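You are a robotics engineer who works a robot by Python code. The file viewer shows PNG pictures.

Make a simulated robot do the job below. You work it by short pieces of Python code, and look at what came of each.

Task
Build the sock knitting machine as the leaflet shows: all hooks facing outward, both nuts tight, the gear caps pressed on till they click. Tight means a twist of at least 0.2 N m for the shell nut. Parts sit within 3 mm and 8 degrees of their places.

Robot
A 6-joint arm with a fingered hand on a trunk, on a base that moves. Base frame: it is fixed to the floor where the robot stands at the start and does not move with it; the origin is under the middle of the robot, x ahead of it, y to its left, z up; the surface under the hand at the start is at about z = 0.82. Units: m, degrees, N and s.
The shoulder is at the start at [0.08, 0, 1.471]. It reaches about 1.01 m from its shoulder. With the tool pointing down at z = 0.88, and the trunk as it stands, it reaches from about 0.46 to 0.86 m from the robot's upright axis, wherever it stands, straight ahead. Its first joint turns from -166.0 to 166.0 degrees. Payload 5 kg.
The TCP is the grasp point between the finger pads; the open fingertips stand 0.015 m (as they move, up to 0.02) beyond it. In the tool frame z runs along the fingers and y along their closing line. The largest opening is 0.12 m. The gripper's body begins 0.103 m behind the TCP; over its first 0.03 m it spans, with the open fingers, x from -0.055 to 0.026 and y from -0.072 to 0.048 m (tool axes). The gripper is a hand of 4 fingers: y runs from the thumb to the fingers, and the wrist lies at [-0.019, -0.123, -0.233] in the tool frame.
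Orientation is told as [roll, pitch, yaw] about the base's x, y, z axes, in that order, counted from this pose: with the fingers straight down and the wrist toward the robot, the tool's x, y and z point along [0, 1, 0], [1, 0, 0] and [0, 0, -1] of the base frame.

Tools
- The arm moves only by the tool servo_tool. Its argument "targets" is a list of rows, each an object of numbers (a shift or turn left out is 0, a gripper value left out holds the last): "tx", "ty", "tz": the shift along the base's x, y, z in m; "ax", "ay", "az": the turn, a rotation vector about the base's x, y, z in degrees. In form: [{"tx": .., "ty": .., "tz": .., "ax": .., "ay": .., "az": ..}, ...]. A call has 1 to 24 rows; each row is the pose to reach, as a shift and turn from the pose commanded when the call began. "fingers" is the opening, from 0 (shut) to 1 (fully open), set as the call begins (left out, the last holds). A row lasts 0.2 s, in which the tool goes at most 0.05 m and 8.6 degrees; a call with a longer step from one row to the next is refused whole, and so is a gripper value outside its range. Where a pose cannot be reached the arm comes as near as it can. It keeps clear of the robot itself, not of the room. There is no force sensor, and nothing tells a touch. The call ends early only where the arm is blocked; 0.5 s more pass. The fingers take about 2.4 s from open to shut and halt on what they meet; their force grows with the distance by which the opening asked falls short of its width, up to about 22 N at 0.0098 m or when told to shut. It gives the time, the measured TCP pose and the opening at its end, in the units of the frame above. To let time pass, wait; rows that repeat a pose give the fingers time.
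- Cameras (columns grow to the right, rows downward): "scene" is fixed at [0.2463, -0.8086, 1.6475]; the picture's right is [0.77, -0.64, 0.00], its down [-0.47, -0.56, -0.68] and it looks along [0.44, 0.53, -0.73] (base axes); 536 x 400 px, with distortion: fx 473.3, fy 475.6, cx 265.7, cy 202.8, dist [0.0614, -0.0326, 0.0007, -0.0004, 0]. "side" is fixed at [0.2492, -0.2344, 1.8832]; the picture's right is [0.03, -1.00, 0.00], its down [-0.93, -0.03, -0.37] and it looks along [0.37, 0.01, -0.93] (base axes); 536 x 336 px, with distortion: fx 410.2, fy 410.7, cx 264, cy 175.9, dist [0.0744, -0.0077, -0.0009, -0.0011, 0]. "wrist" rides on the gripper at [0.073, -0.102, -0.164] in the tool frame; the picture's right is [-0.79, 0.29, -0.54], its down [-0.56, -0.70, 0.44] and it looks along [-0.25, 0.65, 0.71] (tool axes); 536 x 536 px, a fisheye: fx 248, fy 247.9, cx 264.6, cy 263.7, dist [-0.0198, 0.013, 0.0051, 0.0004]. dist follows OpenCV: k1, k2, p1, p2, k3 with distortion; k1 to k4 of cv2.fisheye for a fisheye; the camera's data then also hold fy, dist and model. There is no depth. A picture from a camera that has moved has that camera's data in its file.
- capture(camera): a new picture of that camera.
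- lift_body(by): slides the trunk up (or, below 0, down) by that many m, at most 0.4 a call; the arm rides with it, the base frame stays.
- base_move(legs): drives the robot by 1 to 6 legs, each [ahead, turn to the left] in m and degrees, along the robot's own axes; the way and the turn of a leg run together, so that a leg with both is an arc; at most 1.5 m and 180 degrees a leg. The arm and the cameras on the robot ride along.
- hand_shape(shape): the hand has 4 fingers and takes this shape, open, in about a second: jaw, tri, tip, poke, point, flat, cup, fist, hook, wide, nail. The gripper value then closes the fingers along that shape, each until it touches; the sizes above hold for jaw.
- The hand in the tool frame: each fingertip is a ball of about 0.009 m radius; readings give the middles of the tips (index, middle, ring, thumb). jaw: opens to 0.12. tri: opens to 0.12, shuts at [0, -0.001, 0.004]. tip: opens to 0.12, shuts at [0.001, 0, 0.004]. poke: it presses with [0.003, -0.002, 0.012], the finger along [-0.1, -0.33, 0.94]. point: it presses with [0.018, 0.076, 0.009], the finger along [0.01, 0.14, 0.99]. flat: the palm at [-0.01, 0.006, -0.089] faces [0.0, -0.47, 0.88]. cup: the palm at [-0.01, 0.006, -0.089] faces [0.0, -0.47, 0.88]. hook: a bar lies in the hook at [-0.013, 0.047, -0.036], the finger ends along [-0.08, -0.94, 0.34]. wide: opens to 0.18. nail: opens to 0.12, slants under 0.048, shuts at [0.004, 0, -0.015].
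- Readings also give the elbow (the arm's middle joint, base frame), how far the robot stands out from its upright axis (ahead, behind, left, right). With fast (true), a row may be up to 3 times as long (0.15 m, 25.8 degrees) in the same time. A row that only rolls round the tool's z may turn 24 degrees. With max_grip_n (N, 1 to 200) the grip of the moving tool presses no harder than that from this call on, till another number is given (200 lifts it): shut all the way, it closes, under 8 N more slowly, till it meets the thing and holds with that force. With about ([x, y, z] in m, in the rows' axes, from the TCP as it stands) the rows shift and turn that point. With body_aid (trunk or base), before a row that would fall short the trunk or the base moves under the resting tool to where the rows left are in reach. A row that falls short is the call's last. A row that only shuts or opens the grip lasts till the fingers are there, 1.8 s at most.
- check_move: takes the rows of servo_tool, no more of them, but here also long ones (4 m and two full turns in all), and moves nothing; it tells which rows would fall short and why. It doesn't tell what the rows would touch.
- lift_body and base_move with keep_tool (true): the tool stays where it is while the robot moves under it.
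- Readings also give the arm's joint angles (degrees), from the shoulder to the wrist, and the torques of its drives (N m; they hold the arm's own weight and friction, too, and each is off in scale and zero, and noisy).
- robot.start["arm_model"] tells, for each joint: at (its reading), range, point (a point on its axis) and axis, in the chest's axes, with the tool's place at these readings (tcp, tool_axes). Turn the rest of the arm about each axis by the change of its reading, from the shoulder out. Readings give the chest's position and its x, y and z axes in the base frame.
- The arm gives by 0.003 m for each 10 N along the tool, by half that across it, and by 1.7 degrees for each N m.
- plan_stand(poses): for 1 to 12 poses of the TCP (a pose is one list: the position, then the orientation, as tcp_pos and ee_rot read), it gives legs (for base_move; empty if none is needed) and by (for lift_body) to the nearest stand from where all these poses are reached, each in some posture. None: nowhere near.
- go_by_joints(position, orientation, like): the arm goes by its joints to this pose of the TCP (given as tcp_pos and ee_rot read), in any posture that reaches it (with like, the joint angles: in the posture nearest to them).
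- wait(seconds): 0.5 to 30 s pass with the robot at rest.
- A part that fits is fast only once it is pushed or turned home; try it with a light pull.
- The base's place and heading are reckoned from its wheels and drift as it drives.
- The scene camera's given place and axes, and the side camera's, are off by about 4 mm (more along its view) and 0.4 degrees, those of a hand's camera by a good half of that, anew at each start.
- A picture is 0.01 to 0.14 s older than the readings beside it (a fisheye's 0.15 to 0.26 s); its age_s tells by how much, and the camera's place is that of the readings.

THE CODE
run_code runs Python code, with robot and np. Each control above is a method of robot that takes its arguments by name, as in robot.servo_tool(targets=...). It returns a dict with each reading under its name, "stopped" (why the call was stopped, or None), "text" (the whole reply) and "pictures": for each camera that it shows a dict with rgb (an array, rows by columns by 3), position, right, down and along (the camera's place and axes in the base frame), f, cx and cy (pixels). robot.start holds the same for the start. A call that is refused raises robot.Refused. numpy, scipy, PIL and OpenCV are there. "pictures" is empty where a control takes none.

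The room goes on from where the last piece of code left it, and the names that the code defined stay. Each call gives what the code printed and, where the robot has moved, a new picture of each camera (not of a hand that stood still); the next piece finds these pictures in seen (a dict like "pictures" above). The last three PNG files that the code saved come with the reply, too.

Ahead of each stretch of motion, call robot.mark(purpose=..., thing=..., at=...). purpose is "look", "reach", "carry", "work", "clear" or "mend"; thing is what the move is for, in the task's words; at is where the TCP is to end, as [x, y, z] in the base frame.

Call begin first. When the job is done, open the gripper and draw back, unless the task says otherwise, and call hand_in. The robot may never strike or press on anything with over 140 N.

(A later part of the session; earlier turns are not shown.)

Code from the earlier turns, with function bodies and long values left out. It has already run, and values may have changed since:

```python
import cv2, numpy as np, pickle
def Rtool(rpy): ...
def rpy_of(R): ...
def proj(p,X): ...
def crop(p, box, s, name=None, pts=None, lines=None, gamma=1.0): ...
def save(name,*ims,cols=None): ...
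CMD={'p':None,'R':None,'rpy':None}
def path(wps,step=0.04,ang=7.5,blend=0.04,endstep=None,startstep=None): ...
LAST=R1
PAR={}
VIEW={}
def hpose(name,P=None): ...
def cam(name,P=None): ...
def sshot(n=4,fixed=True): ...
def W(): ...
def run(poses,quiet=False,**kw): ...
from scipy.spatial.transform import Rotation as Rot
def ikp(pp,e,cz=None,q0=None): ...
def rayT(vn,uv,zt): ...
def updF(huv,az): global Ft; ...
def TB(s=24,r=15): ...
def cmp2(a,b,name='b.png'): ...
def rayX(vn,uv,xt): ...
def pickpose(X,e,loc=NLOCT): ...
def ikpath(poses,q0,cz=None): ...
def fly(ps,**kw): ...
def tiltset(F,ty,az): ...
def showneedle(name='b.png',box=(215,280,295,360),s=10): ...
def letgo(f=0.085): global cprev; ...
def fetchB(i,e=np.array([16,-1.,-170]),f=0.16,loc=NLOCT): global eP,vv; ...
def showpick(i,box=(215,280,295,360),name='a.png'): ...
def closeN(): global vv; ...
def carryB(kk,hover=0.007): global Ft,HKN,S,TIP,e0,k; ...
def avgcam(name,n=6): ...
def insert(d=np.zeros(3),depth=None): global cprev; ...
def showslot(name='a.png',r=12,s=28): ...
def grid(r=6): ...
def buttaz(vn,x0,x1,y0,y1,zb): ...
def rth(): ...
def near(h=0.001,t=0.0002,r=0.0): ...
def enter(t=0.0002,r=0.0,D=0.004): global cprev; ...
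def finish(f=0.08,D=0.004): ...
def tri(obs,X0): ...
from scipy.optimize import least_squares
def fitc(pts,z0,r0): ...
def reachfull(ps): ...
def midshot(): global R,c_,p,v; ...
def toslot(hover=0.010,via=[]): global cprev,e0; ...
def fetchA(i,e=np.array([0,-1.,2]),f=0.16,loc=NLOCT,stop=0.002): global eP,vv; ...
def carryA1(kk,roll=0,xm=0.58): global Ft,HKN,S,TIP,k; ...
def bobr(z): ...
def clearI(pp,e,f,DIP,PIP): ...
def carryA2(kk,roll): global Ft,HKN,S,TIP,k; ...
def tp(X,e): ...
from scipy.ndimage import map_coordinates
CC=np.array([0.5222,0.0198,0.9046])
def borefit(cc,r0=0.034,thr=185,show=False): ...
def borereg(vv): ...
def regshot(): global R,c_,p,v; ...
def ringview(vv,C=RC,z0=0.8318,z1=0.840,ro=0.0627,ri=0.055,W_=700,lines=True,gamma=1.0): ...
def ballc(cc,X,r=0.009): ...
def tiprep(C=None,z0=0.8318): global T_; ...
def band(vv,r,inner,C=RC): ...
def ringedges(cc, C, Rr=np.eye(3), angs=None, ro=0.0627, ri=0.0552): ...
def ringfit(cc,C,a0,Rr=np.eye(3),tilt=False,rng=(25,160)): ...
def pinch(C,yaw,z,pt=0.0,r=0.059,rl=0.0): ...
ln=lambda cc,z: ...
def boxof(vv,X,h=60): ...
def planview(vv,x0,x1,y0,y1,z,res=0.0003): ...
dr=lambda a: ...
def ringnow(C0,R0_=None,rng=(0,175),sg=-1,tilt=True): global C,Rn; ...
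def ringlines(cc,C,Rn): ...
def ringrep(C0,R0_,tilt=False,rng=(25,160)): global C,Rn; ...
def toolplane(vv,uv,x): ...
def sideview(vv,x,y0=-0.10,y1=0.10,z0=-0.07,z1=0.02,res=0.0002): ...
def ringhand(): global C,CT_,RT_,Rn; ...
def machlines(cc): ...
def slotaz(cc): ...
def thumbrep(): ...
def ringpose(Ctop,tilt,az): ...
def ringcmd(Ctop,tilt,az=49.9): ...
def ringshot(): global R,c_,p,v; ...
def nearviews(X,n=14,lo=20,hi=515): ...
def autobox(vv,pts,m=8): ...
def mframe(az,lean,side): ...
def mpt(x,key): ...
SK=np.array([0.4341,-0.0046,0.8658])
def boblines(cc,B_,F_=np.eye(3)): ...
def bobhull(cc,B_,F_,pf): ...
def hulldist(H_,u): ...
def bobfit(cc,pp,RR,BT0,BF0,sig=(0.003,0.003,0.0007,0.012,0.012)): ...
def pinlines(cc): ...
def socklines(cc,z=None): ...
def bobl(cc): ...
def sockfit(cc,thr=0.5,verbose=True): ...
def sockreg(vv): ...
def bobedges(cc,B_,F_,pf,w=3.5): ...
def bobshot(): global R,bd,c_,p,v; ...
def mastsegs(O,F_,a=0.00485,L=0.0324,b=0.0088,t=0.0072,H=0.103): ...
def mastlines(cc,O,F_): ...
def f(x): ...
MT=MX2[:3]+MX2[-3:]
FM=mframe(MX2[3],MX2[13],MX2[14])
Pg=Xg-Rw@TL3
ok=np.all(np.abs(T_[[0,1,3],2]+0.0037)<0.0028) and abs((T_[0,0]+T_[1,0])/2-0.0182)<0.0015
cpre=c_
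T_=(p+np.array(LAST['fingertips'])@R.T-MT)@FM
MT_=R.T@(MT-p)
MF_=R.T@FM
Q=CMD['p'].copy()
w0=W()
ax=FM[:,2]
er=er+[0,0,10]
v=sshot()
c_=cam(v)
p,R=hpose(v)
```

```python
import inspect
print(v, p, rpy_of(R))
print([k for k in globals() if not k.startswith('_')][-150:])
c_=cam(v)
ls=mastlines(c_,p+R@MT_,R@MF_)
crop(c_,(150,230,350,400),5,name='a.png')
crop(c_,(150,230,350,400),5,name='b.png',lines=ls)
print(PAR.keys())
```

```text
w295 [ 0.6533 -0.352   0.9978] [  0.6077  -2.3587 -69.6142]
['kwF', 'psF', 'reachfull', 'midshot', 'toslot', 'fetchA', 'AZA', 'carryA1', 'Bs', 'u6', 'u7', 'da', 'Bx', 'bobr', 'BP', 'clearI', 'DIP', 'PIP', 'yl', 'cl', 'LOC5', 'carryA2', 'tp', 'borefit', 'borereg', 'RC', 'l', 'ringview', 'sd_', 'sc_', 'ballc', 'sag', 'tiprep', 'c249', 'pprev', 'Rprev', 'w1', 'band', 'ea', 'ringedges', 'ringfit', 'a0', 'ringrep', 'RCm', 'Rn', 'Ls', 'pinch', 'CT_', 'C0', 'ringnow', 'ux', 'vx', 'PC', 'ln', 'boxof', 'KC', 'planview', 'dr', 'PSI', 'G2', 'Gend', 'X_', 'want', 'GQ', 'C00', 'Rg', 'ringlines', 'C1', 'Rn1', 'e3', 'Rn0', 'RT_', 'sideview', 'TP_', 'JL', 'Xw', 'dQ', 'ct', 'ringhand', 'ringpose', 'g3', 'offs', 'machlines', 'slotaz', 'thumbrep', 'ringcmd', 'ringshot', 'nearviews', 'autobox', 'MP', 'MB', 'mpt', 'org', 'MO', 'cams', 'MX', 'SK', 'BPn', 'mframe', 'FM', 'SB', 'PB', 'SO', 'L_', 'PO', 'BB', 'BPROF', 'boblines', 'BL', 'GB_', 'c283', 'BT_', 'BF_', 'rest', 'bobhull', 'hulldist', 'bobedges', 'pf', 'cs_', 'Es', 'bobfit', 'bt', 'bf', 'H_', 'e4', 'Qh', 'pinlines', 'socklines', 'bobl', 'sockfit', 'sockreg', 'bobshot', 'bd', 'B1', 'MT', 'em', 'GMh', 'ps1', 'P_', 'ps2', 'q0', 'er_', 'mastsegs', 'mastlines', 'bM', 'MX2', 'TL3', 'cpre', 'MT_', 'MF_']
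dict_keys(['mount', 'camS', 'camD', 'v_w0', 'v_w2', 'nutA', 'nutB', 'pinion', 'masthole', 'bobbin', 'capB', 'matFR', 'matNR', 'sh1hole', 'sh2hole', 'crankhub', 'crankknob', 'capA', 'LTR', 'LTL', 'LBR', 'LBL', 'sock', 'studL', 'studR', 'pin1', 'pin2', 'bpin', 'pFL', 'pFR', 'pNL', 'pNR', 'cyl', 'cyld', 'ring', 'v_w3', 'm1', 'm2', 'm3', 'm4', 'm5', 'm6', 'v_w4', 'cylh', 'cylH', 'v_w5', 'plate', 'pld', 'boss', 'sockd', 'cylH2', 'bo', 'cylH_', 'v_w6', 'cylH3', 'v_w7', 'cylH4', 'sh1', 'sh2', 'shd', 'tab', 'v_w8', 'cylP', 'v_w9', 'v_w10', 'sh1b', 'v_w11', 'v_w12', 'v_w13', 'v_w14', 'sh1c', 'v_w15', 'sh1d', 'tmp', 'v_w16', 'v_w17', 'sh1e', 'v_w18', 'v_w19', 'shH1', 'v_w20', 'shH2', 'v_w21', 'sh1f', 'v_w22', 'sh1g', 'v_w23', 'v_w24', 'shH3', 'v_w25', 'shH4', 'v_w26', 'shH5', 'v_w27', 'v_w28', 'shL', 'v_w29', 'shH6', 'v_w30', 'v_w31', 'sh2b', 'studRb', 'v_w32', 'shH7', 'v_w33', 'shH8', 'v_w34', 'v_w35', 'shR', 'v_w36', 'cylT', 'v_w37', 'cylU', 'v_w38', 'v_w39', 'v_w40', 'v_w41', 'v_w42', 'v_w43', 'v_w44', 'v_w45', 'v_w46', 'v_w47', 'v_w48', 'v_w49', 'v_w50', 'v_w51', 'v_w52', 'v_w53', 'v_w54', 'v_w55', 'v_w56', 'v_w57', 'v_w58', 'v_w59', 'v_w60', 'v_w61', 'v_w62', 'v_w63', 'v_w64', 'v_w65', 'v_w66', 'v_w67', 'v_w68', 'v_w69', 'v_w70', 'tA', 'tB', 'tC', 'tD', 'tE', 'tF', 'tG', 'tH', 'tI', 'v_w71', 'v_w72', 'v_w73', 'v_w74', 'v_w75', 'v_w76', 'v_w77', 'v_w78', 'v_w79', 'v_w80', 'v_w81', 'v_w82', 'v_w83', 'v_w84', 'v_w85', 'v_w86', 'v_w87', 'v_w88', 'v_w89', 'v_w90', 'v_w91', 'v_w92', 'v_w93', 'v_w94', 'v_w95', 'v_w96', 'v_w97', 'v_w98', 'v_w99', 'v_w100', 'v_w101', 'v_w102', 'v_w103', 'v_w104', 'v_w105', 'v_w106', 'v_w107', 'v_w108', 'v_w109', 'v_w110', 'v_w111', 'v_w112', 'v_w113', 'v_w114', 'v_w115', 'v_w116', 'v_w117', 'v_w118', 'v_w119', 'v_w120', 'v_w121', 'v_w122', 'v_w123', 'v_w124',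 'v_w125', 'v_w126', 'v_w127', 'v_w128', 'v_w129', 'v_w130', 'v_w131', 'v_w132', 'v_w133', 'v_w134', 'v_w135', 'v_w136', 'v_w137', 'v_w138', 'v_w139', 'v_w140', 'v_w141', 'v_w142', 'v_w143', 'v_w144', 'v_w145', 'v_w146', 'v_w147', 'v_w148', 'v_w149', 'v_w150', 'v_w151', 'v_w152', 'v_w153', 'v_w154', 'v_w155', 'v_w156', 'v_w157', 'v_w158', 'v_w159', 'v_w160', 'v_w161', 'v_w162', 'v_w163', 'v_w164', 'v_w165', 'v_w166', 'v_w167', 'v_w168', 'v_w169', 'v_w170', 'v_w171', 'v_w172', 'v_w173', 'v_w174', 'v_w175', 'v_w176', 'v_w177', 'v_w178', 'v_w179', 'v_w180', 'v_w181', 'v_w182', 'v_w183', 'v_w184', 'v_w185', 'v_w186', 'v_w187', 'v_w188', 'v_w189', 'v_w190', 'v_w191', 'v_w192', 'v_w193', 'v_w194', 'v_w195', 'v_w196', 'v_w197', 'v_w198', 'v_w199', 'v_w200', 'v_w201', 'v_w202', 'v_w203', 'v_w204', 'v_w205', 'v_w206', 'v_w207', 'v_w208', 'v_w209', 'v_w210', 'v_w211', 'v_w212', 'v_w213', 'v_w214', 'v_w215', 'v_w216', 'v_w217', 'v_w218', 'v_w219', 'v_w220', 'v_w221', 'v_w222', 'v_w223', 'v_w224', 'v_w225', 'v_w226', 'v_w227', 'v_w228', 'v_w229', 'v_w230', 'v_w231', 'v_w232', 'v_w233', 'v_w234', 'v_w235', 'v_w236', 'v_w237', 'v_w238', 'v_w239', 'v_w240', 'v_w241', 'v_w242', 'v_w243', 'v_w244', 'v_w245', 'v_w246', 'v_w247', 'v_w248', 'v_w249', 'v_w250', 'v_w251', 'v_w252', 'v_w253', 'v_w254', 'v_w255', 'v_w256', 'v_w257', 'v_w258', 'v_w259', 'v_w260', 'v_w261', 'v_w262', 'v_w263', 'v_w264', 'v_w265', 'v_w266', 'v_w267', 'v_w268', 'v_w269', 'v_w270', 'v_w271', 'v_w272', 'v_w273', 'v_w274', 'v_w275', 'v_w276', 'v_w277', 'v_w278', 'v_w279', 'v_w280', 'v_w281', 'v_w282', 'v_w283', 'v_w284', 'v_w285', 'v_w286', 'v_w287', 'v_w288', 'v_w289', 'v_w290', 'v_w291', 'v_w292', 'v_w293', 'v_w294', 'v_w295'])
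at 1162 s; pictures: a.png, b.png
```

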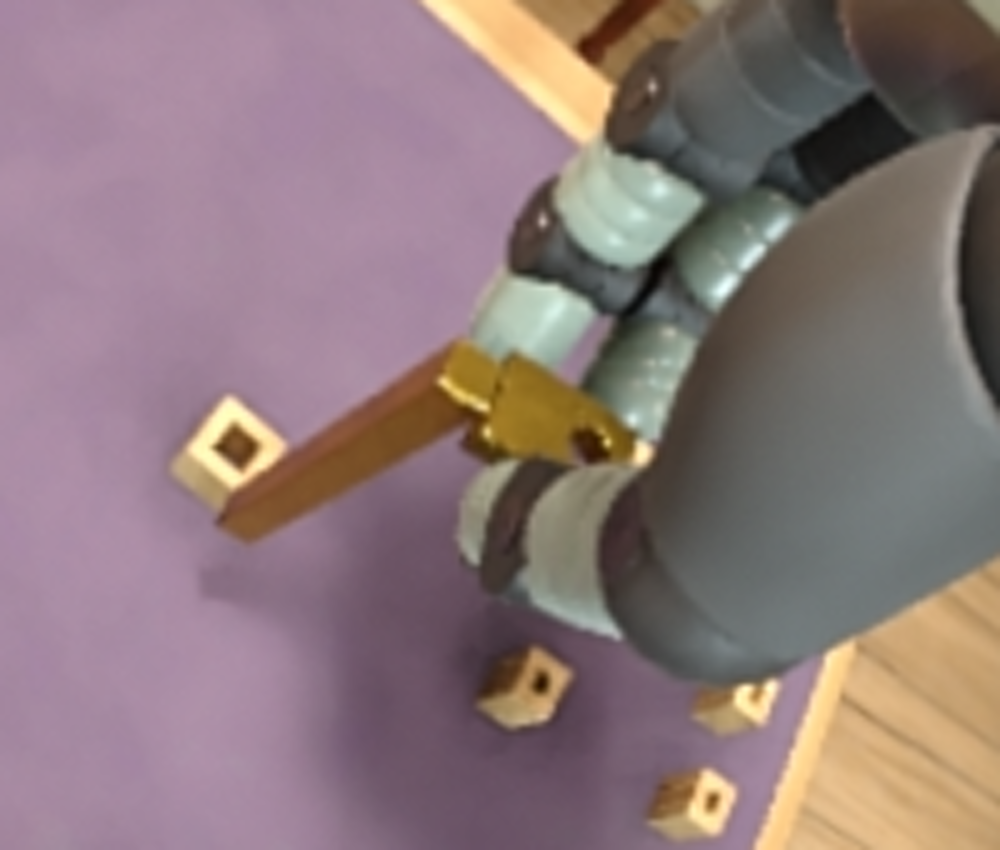

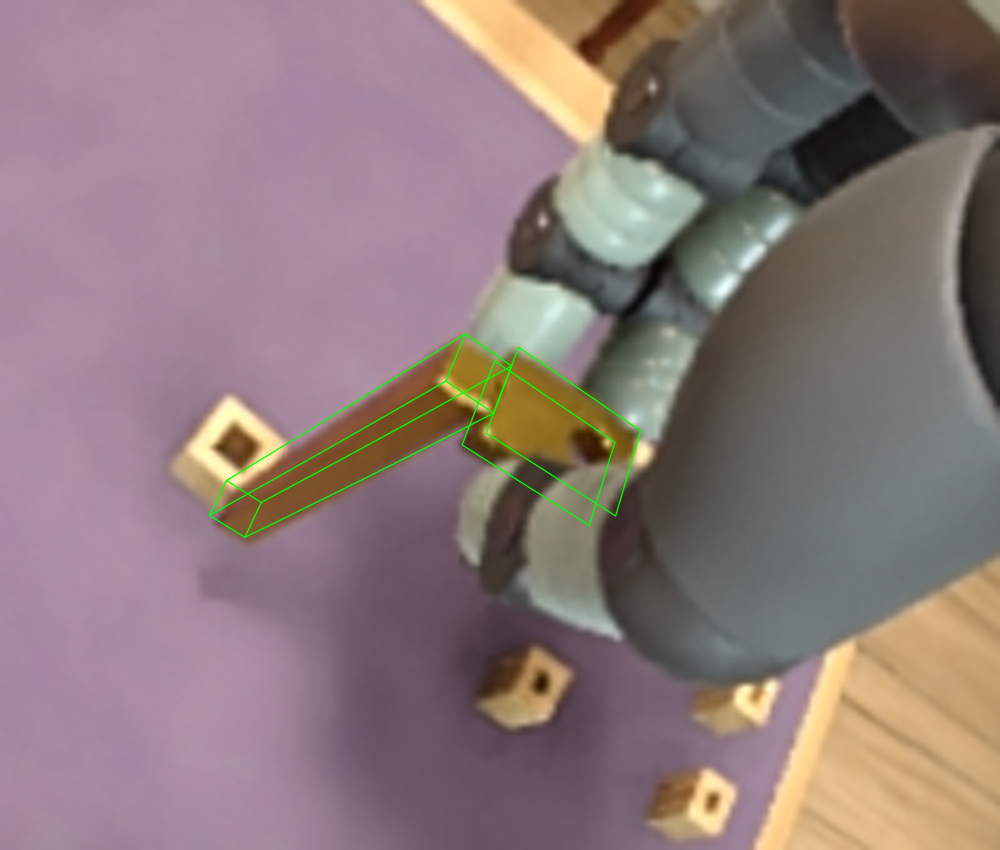

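```python
print(list(VIEW.keys())[-8:])
vS=[k for k in VIEW if k[0]=='s'][-3:]; vD=[k for k in VIEW if k[0]=='d'][-3:]
print(vS,vD)
for nm,fn in ((vS[-1],'a.png'),(vD[-1],'b.png')):
    cc=cam(nm); O=p+R@MT_; F_=R@MF_
    pts=np.vstack(mastsegs(O,F_)); u=proj(cc,pts); lo=np.floor(u.min(0)-14).astype(int); hi=np.ceil(u.max(0)+14).astype(int)
    box=(lo[0],lo[1],hi[0],hi[1]); print(nm,box)
    a=crop(cc,box,10); b=crop(cc,box,10,lines=mastlines(cc,O,F_))
    print(type(a))
    from PIL import Image
    Image.fromarray(np.hstack([np.array(a),np.array(b)])).save(fn)
```

```text
['s293', 'd293', 'w294', 's294', 'd294', 'w295', 's295', 'd295']
['s293', 's294', 's295'] ['d293', 'd294', 'd295']
s295 (np.int64(258), np.int64(174), np.int64(303), np.int64(241))
<class 'numpy.ndarray'>
d295 (np.int64(294), np.int64(134), np.int64(340), np.int64(182))
<class 'numpy.ndarray'>
at 1162 s; pictures: a.png, b.png
```

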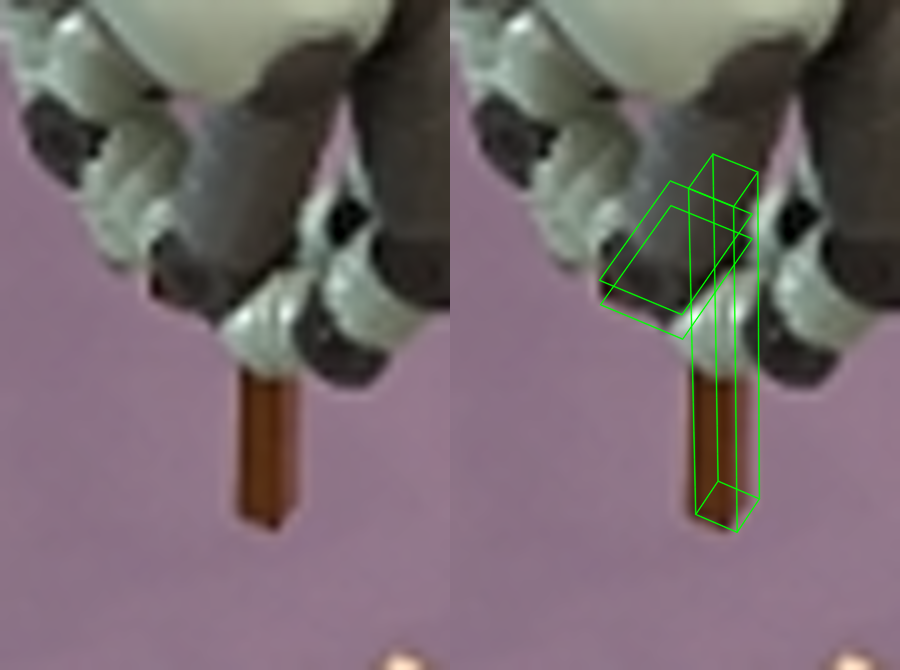

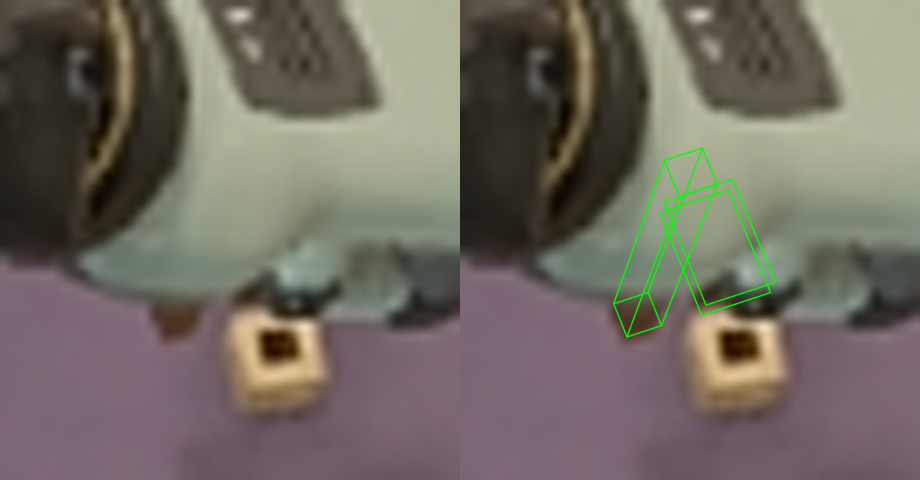

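```python
def edgept(cc,u0,n_,half=3.0):
    g=cc['rgb'].astype(float)[...,2]
    ss=np.arange(-half,half+0.01,0.05); U=u0[None]+ss[:,None]*n_[None]
    pr=map_coordinates(g,[U[:,1],U[:,0]],order=1)
    lo=pr[ss<-0.5].min(); hi=np.median(pr[ss>half-1.0]); 
    if hi-lo<40: return None
    th=(lo+hi)/2; i=np.where((pr[:-1]<th)&(pr[1:]>=th))[0]
    if len(i)==0: return None
    i=i[np.argmin(abs(ss[i]))]; return u0+n_*(ss[i]+0.05*(th-pr[i])/(pr[i+1]-pr[i]))
def postcorn(O,F_,a=0.00485,H=0.103):
    return {(i,j,k):O+F_@np.array([i*a,j*a,-H*k]) for i in (-1,1) for j in (-1,1) for k in (0,1)}
def postedges(cc,O,F_,a=0.00485,H=0.103,zr=(0.1,0.95),half=3.0):
    C=postcorn(O,F_,a,H); cp=np.array(cc['position']); out=[]
    loc=F_.T@(cp-O); vis={('x',s):s*loc[0]>a for s in (-1,1)}; vis.update({('y',s):s*loc[1]>a for s in (-1,1)})
    E=[]
    for i in (-1,1):
        for j in (-1,1):
            if vis[('x',i)]!=vis[('y',j)]: E.append(((i,j,0),(i,j,1),np.linspace(*zr,25)))
    for s in (-1,1):
        if vis[('x',s)]: E.append(((s,-1,1),(s,1,1),np.linspace(0.3,0.7,4)))
        if vis[('y',s)]: E.append(((-1,s,1),(1,s,1),np.linspace(0.3,0.7,4)))
    for A,B,ts in E:
        for t in ts:
            X=C[A]*(1-t)+C[B]*t; X2=X+(C[B]-C[A])*0.01; u=proj(cc,np.array([X,X2])); d=u[1]-u[0]; d/=np.linalg.norm(d); n_=np.array([-d[1],d[0]])
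            zz=F_.T@(X-O); Xc=O+F_@np.array([0,0,zz[2] if A[2]!=B[2] else -H+0.01]); uc=proj(cc,Xc[None])[0]
            if n_@(u[0]-uc)<0: n_=-n_
            q=edgept(cc,u[0],n_,half)
            if q is not None: out.append((A,B,t,q,n_,(q-u[0])@n_))
    return out
O=p+R@MT_; F_=R@MF_
Ew=postedges(c_,O,F_); Es_=postedges(cam('s295'),O,F_,zr=(0.62,0.93))
for E in (Ew,Es_):
    import itertools
    for k,g in itertools.groupby(E,key=lambda e:(e[0],e[1])):
        g=list(g); print(k,[(round(e[2],2),round(e[5],2)) for e in g])
crop(c_,(185,285,290,350),10,name='a.png',pts=[e[3] for e in Ew])
```

```text
((-1, 1, 0), (-1, 1, 1)) [(np.float64(0.1), np.float64(-0.26)), (np.float64(0.14), np.float64(-0.42)), (np.float64(0.17), np.float64(-0.35)), (np.float64(0.21), np.float64(-0.59)), (np.float64(0.24), np.float64(-0.68)), (np.float64(0.28), np.float64(-0.87)), (np.float64(0.31), np.float64(-0.86)), (np.float64(0.35), np.float64(-0.97)), (np.float64(0.38), np.float64(-1.01)), (np.float64(0.42), np.float64(-1.09)), (np.float64(0.45), np.float64(-1.19)), (np.float64(0.49), np.float64(-1.24)), (np.float64(0.52), np.float64(-1.41)), (np.float64(0.56), np.float64(-1.48)), (np.float64(0.6), np.float64(-1.58)), (np.float64(0.63), np.float64(-1.65)), (np.float64(0.67), np.float64(-1.63)), (np.float64(0.7), np.float64(-1.48)), (np.float64(0.74), np.float64(-1.8)), (np.float64(0.77), np.float64(-2.42)), (np.float64(0.95), np.float64(-2.4))]
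((1, -1, 0), (1, -1, 1)) [(np.float64(0.14), np.float64(-0.55)), (np.float64(0.17), np.float64(-0.39)), (np.float64(0.21), np.float64(-0.23)), (np.float64(0.24), np.float64(-0.23)), (np.float64(0.28), np.float64(-0.07)), (np.float64(0.31), np.float64(0.08)), (np.float64(0.35), np.float64(0.16)), (np.float64(0.38), np.float64(0.27)), (np.float64(0.42), np.float64(0.45)), (np.float64(0.45), np.float64(0.42)), (np.float64(0.49), np.float64(0.47)), (np.float64(0.52), np.float64(0.7)), (np.float64(0.56), np.float64(0.75)), (np.float64(0.6), np.float64(0.69)), (np.float64(0.63), np.float64(0.86)), (np.float64(0.67), np.float64(0.97)), (np.float64(0.7), np.float64(1.03)), (np.float64(0.74), np.float64(1.1)), (np.float64(0.77), np.float64(1.15)), (np.float64(0.81), np.float64(1.14)), (np.float64(0.84), np.float64(1.17)), (np.float64(0.88), np.float64(1.31)), (np.float64(0.91), np.float64(1.29)), (np.float64(0.95), np.float64(1.36))]
((-1, -1, 1), (-1, 1, 1)) [(np.float64(0.3), np.float64(-1.94)), (np.float64(0.43), np.float64(-1.82)), (np.float64(0.57), np.float64(-1.74))]
((-1, -1, 1), (1, -1, 1)) [(np.float64(0.3), np.float64(0.76)), (np.float64(0.43), np.float64(0.85)), (np.float64(0.57), np.float64(0.83)), (np.float64(0.7), np.float64(0.82))]
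((-1, 1, 0), (-1, 1, 1)) [(np.float64(0.63), np.float64(-1.74)), (np.float64(0.65), np.float64(-1.31)), (np.float64(0.66), np.float64(-1.13)), (np.float64(0.67), np.float64(-1.07)), (np.float64(0.68), np.float64(-1.1)), (np.float64(0.7), np.float64(-1.14)), (np.float64(0.71), np.float64(-1.17)), (np.float64(0.72), np.float64(-1.2)), (np.float64(0.74), np.float64(-1.21)), (np.float64(0.75), np.float64(-1.21)), (np.float64(0.76), np.float64(-1.22)), (np.float64(0.78), np.float64(-1.25)), (np.float64(0.79), np.float64(-1.29)), (np.float64(0.8), np.float64(-1.29)), (np.float64(0.81), np.float64(-1.29)), (np.float64(0.83), np.float64(-1.29)), (np.float64(0.84), np.float64(-1.29)), (np.float64(0.85), np.float64(-1.3)), (np.float64(0.87), np.float64(-1.3)), (np.float64(0.88), np.float64(-1.31)), (np.float64(0.89), np.float64(-1.31)), (np.float64(0.9), np.float64(-1.3)), (np.float64(0.92), np.float64(-1.3)), (np.float64(0.93), np.float64(-1.3))]
((1, -1, 0), (1, -1, 1)) [(np.float64(0.62), np.float64(0.34)), (np.float64(0.63), np.float64(0.34)), (np.float64(0.65), np.float64(0.35)), (np.float64(0.66), np.float64(0.36)), (np.float64(0.67), np.float64(0.37)), (np.float64(0.68), np.float64(0.39)), (np.float64(0.7), np.float64(0.42)), (np.float64(0.71), np.float64(0.45)), (np.float64(0.72), np.float64(0.46)), (np.float64(0.74), np.float64(0.48)), (np.float64(0.75), np.float64(0.49)), (np.float64(0.76), np.float64(0.51)), (np.float64(0.78), np.float64(0.52)), (np.float64(0.79), np.float64(0.54)), (np.float64(0.8), np.float64(0.56)), (np.float64(0.81), np.float64(0.57)), (np.float64(0.83), np.float64(0.59)), (np.float64(0.84), np.float64(0.6)), (np.float64(0.85), np.float64(0.61)), (np.float64(0.87), np.float64(0.62)), (np.float64(0.88), np.float64(0.65)), (np.float64(0.89), np.float64(0.69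)), (np.float64(0.9), np.float64(0.72)), (np.float64(0.92), np.float64(0.75)), (np.float64(0.93), np.float64(0.77))]
((1, -1, 1), (1, 1, 1)) [(np.float64(0.3), np.float64(0.4)), (np.float64(0.43), np.float64(0.45)), (np.float64(0.57), np.float64(0.46)), (np.float64(0.7), np.float64(0.48))]
((-1, 1, 1), (1, 1, 1)) [(np.float64(0.3), np.float64(-1.05)), (np.float64(0.43), np.float64(-1.1)), (np.float64(0.57), np.float64(-1.07)), (np.float64(0.7), np.float64(-1.01))]
at 1162 s; pictures: a.png
```

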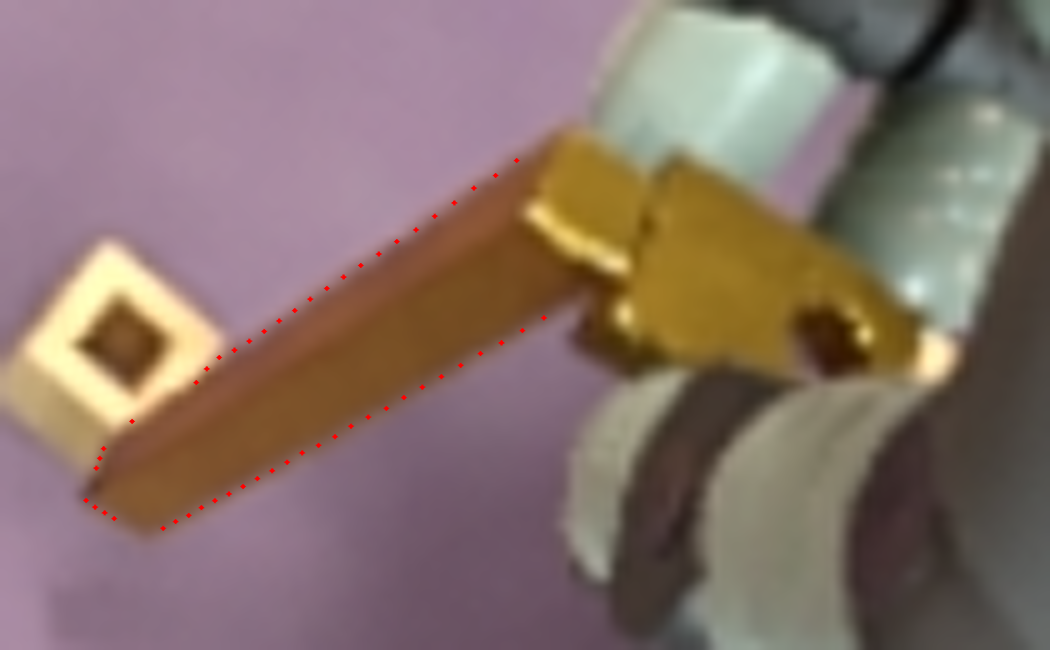

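```python
def mastfit(obs,O,F_,H0=0.103,sH=0.002,sT=0.0007,verbose=True):
    def unp(x): return O+x[:3]*1e-3, F_@Rot.from_rotvec(np.radians(x[3:6])).as_matrix(), H0+x[6]*1e-3, 0.00485+x[7]*1e-3
    def f(x):
        O2,F2,H,a=unp(x); C=postcorn(O2,F2,a,H); r=[]
        for m,(cc,E,sg,sb) in enumerate(obs):
            off=x[8+3*m:10+3*m]; bias=x[10+3*m]
            for A,B,t,q,n_,d in E:
                X=C[A]*(1-t)+C[B]*t; u=proj(cc,X[None])[0]+off
                r.append(((q-u)@n_-bias)/(sg*(2.0 if A[2]!=B[2] else 1.0)))
            r+=list(off/sb)+[bias/0.3]
        r+=list(x[:3]*1e-3/sT)+[x[3]/4,x[4]/4,x[5]/2,x[6]*1e-3/sH,x[7]/0.15]
        return np.array(r)
    s=least_squares(f,np.zeros(8+3*len(obs)),loss='soft_l1'); cov=np.linalg.inv(s.jac.T@s.jac)
    if verbose: print('x',s.x.round(2),'\nsd',np.sqrt(np.diag(cov)).round(2),'rms',np.sqrt(np.mean(s.fun**2)).round(2))
    return unp(s.x)
Ew2=[e for e in Ew if not (e[0]==(-1,1,0) and e[2]>0.68) and not (e[0]==(-1,-1,1) and e[1]==(-1,1,1))]
Es2=[e for e in Es_ if not (e[0]==(-1,1,0) and e[2]<0.66)]
for obs in ([(c_,Ew2,0.15,0.2)],[(c_,Ew2,0.15,0.2),(cam('s295'),Es2,0.2,0.5)]):
    O2,F2,H2,a2=mastfit(obs,O,F_)
    print('top',O2.round(4),'foot',(O2-F2[:,2]*H2).round(4),'old foot',(O-F_[:,2]*0.103).round(4),'up',F2[:,2].round(4),H2,a2)
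crop(c_,(185,285,290,350),10,name='a.png',lines=[proj(c_,l) for l in mastsegs(O2,F2,a=a2,H=H2)])
cc=cam('d295'); crop(cc,(294,150,340,182),20,name='b.png',lines=[proj(cc,l) for l in mastsegs(O2,F2,a=a2,H=H2)])
```

```text
x [ 0.35 -0.09  0.01 -0.9  -1.1  -0.52  0.15 -0.08 -0.01 -0.02 -0.27] 
sd [0.24 0.68 0.7  0.59 0.39 1.85 1.95 0.15 0.2  0.2  0.23] rms 0.24
top [ 0.6702 -0.3454  0.999 ] foot [ 0.6754 -0.3429  0.896 ] old foot [ 0.6774 -0.3436  0.8963] up [-0.05   -0.0243  0.9985] 0.10315420048521345 0.00477017197249749
x [ 0.33 -0.11  0.01 -0.92 -1.09 -0.32  0.08 -0.11 -0.01 -0.03 -0.23 -0.11  0.03 -0.27] 
sd [0.24 0.65 0.67 0.38 0.27 1.74 1.1  0.16 0.2  0.2  0.23 0.16 0.43 0.12] rms 0.21
top [ 0.6702 -0.3454  0.999 ] foot [ 0.6753 -0.3429  0.8961] old foot [ 0.6774 -0.3436  0.8963] up [-0.05   -0.0248  0.9984] 0.10308338913147293 0.00473625782660503
at 1162 s; pictures: a.png, b.png
```

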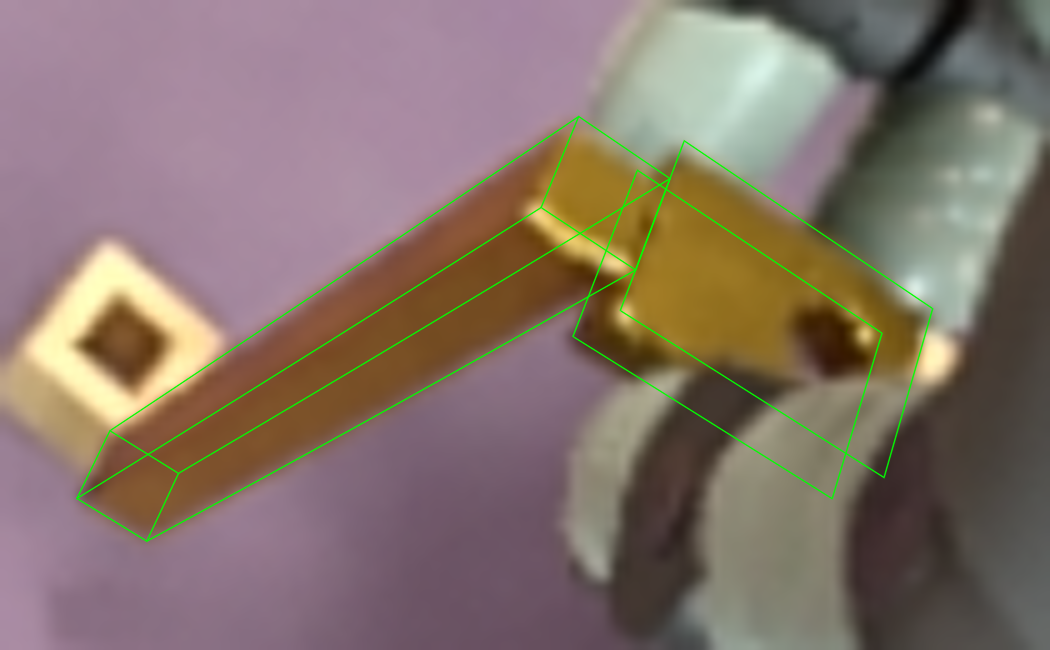

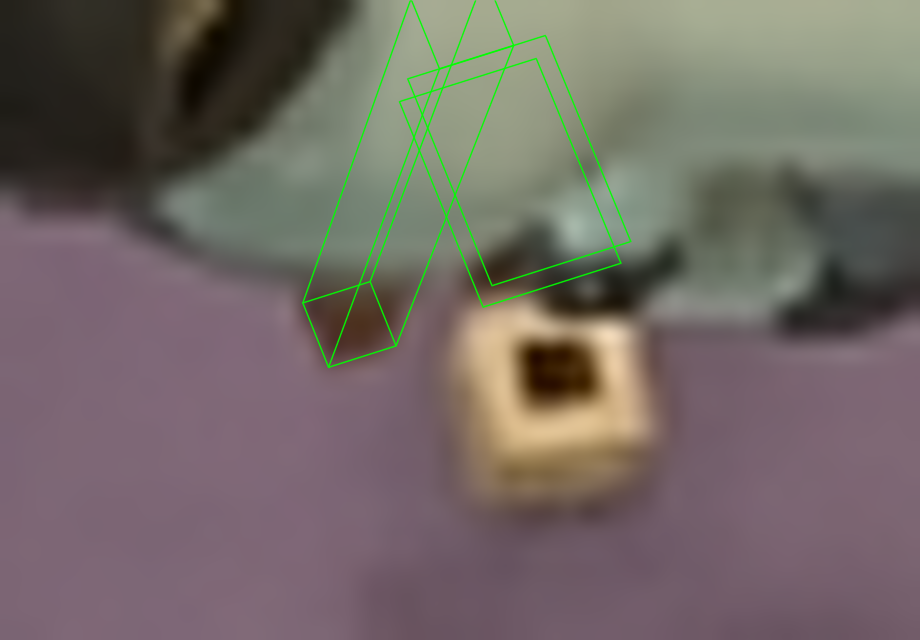

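```python
MT_=R.T@(O2-p); MF_=R.T@F2; MH=H2; MFT_=MT_-MF_[:,2]*MH
print(MT_.round(4),MFT_.round(4))
FMs=mframe(15.1,0,0); Rs=FMs@MF_.T; es=np.array(rpy_of(Rs)); print('es',es)
def mastpose(foot,e): return np.array(foot)-Rtool(e)@MFT_, np.array(e,float)
sagv=np.array([-0.0005,0,-0.003])
hov=SK+[0,0,0.016]
Ph,_=mastpose(hov,es); print('hover TCP',Ph)
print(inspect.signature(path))
e0=CMD['rpy'].copy()
def emix(t): return e0*(1-t)+es*t
wps=[(np.array([0.615,-0.275,1.003]),emix(0.36)),(np.array([0.53,-0.17,1.003]),emix(0.70)),(np.array([0.463,-0.07,0.999]),emix(0.95)),(Ph-sagv,es)]
ps=path(wps,step=0.03,ang=7.9,blend=0.05,endstep=0.012)
print(len(ps))
q0=None
for pp,e in ps:
    f=pp+Rtool(e)@MFT_
    r_=ikp(pp,e,1.549,q0)
    print(pp.round(3),np.round(e,1),'foot',f.round(3),'r',round(np.hypot(*(f-CC)[:2]),3), np.round(r_[0] if isinstance(r_,tuple) else r_,0))
    q0=r_[0] if isinstance(r_,tuple) else r_
print(reachfull(ps))
print(LAST.get('joints') if isinstance(LAST,dict) else None, LAST.keys())
```

```text
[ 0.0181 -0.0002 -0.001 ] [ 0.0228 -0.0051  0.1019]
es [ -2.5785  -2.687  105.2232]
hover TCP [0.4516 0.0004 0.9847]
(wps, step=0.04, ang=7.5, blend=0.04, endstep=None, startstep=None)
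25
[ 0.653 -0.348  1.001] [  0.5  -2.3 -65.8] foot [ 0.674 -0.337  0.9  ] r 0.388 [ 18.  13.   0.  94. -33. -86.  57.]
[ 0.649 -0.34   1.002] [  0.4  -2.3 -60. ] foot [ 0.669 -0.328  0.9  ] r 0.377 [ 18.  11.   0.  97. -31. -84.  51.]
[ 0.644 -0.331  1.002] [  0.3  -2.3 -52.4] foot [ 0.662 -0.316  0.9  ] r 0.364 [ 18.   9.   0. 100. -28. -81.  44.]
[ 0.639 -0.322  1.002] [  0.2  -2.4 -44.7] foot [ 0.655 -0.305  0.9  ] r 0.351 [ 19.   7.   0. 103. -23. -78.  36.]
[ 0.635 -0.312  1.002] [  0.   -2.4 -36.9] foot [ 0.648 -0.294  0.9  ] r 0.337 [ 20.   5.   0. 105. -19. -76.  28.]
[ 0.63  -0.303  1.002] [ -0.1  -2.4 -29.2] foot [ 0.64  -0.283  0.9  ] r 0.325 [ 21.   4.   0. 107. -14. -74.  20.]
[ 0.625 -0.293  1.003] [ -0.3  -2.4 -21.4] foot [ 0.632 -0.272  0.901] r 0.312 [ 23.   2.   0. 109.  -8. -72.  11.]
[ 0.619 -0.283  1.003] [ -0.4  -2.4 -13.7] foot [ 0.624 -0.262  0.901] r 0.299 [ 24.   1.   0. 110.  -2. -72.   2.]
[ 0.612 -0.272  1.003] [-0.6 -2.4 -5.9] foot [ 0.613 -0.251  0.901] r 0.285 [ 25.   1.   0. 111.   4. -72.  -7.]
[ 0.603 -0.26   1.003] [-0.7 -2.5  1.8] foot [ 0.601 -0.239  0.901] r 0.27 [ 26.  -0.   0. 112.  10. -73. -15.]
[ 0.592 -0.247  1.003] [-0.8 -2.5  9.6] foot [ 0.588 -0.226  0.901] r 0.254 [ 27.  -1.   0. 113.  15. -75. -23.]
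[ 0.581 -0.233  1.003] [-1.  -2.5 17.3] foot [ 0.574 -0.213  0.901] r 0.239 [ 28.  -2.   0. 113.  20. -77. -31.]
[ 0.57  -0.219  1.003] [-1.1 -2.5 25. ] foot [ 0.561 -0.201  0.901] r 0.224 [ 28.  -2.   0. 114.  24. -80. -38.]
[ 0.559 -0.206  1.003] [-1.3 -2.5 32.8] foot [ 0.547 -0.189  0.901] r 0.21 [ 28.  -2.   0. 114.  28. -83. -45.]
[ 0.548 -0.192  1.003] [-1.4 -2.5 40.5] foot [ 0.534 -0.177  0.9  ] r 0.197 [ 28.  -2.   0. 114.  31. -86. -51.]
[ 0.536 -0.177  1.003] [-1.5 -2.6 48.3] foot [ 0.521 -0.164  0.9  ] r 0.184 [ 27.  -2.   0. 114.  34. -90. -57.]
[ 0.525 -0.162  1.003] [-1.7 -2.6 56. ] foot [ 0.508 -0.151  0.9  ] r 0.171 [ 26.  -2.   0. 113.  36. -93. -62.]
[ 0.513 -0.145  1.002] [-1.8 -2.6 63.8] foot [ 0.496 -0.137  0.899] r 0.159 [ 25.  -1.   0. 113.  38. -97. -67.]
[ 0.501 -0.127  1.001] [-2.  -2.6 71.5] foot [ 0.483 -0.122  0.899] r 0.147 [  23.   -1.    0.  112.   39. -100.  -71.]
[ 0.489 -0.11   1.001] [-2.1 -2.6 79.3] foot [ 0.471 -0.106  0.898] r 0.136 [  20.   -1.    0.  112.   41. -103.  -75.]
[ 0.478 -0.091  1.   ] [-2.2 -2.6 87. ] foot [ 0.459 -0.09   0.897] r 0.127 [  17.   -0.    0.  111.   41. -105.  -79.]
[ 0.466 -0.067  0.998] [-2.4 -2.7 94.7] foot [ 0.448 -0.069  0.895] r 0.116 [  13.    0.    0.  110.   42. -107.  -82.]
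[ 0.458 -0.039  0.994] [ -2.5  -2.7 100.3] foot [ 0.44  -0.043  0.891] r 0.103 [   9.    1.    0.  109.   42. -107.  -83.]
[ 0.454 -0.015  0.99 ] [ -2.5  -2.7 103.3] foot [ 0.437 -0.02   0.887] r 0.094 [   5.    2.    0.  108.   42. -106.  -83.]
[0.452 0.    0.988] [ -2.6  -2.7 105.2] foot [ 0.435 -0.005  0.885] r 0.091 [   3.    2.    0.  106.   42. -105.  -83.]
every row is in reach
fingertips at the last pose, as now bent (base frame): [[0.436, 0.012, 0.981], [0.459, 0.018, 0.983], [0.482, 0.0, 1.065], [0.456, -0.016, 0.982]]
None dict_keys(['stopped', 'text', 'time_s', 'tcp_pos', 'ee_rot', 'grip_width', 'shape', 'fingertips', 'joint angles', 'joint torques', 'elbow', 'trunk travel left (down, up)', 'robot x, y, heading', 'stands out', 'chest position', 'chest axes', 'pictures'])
at 1162 s; pictures: scene, wrist, side
```

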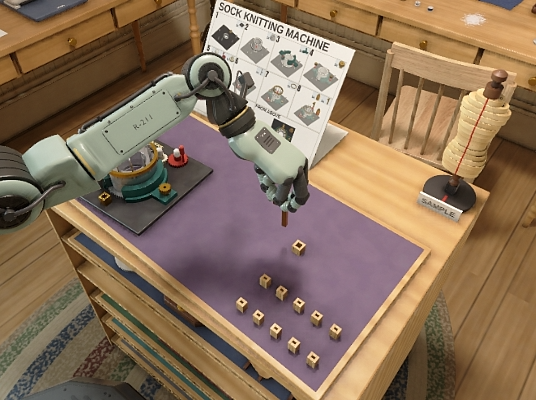

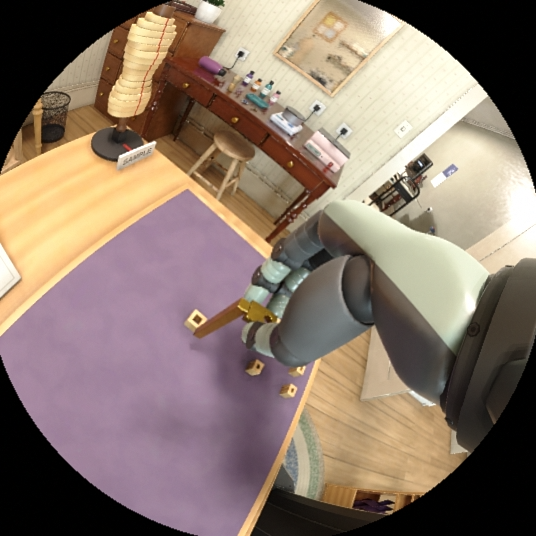

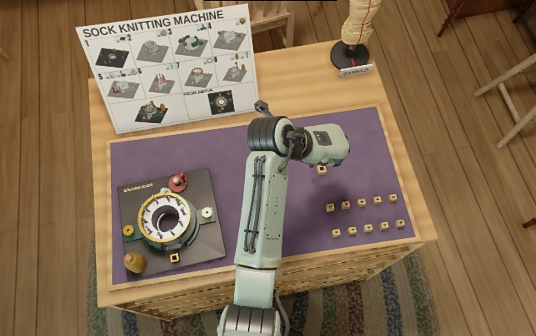

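```python
hov=SK+[0,0,0.023]
Ph,_=mastpose(hov,es)
wps=[(np.array([0.615,-0.275,1.004]),emix(0.36)),(np.array([0.53,-0.17,1.004]),emix(0.70)),(np.array([0.463,-0.07,1.001]),emix(0.95)),(Ph-sagv,es)]
for ang_ in (8.0,8.1,8.2,8.3,8.4):
    ps=path(wps,step=0.03,ang=ang_,blend=0.05,endstep=0.012)
    if len(ps)<=24: break
print(len(ps),ang_); print(reachfull(ps))
robot.mark(purpose='carry',thing='mast',at=[float(x) for x in mastpose(SK+[0,0,-0.0213],es)[0]])
fly(ps)
v=sshot()
print(v)
```

```text
24 8.1
every row is in reach
fingertips at the last pose, as now bent (base frame): [[0.436, 0.012, 0.988], [0.459, 0.018, 0.99], [0.482, 0.0, 1.072], [0.456, -0.016, 0.989]]
t 1166.8 stop None tcp [0.4521, 0.0002, 0.994] [-2.7, -2.6, 105.1] err mm [ 0.  -0.2 -0.7] w 0.0147 q [2.5, 2.0, 0.0, 107.7, 41.6, -106.0, -82.4] tq [0.73, 12.9, -0.01, 9.35, 1.22, 0.2, 0.04] chest z 1.5475
  TEXT: ["joints allow a turn about the tool's z of: [70.0, -10.0]"]
w296 hand-tcp mm [-2.  -0.1 -1.7] rot [ -2.68  -2.56 104.99] [ -2.6  -2.8 105. ]
w296
at 1167 s; pictures: scene, wrist, side
```

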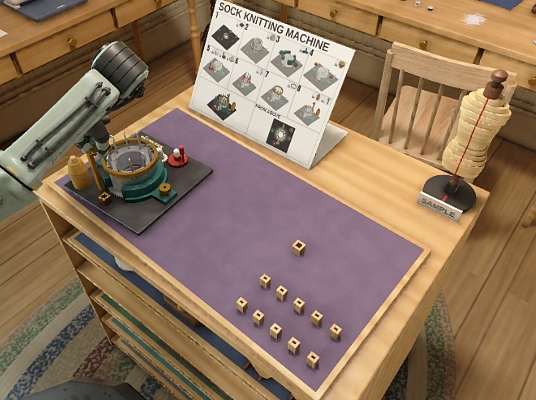

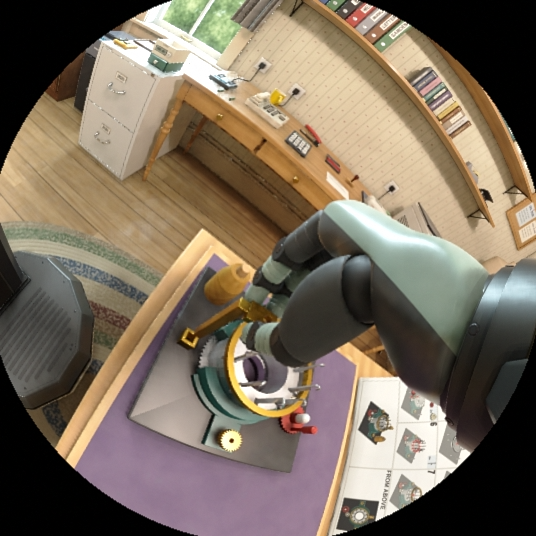

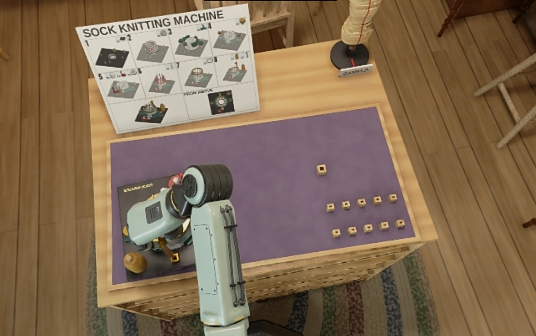

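```python
c_=cam(v); p,R=hpose(v)
O=p+R@MT_; F_=R@MF_; print('foot-SK',((p+R@MFT_-SK)*1000).round(2),'up',F_[:,2].round(4),'az',np.degrees(np.arctan2(F_[1,0],F_[0,0])))
def ml2(cc,O,F_): return [proj(cc,l) for l in mastsegs(O,F_,a=0.00475,H=MH)]
box=(170,290,280,360)
crop(c_,box,10,name='a.png',gamma=0.8)
crop(c_,box,10,name='b.png',lines=ml2(c_,O,F_)+socklines(c_),gamma=0.8)
ims=[]
for nm in ('s296','d296'):
    cc=cam(nm); u=proj(cc,np.array([SK]))[0]; bx=(int(u[0]-18),int(u[1]-45),int(u[0]+18),int(u[1]+12))
    ims+= [crop(cc,bx,8,gamma=0.7),crop(cc,bx,8,lines=ml2(cc,O,F_)+socklines(cc),gamma=0.7)]
Image.fromarray(np.hstack(ims)).save('c.png')
sockfit(c_)
print(W())
```

```text
foot-SK [ 0.15 -0.33 24.83] up [-0.0011 -0.0001  1.    ] az 14.870763306510394
sock off [-0.02  0.25] [[5.2, 9.5], [5.1, 9.6], [5.2, 9.4], [5.0, 9.6]]
[-0.04 -0.01  0.92 -0.08]
at 1167 s; pictures: a.png, b.png, c.png
```

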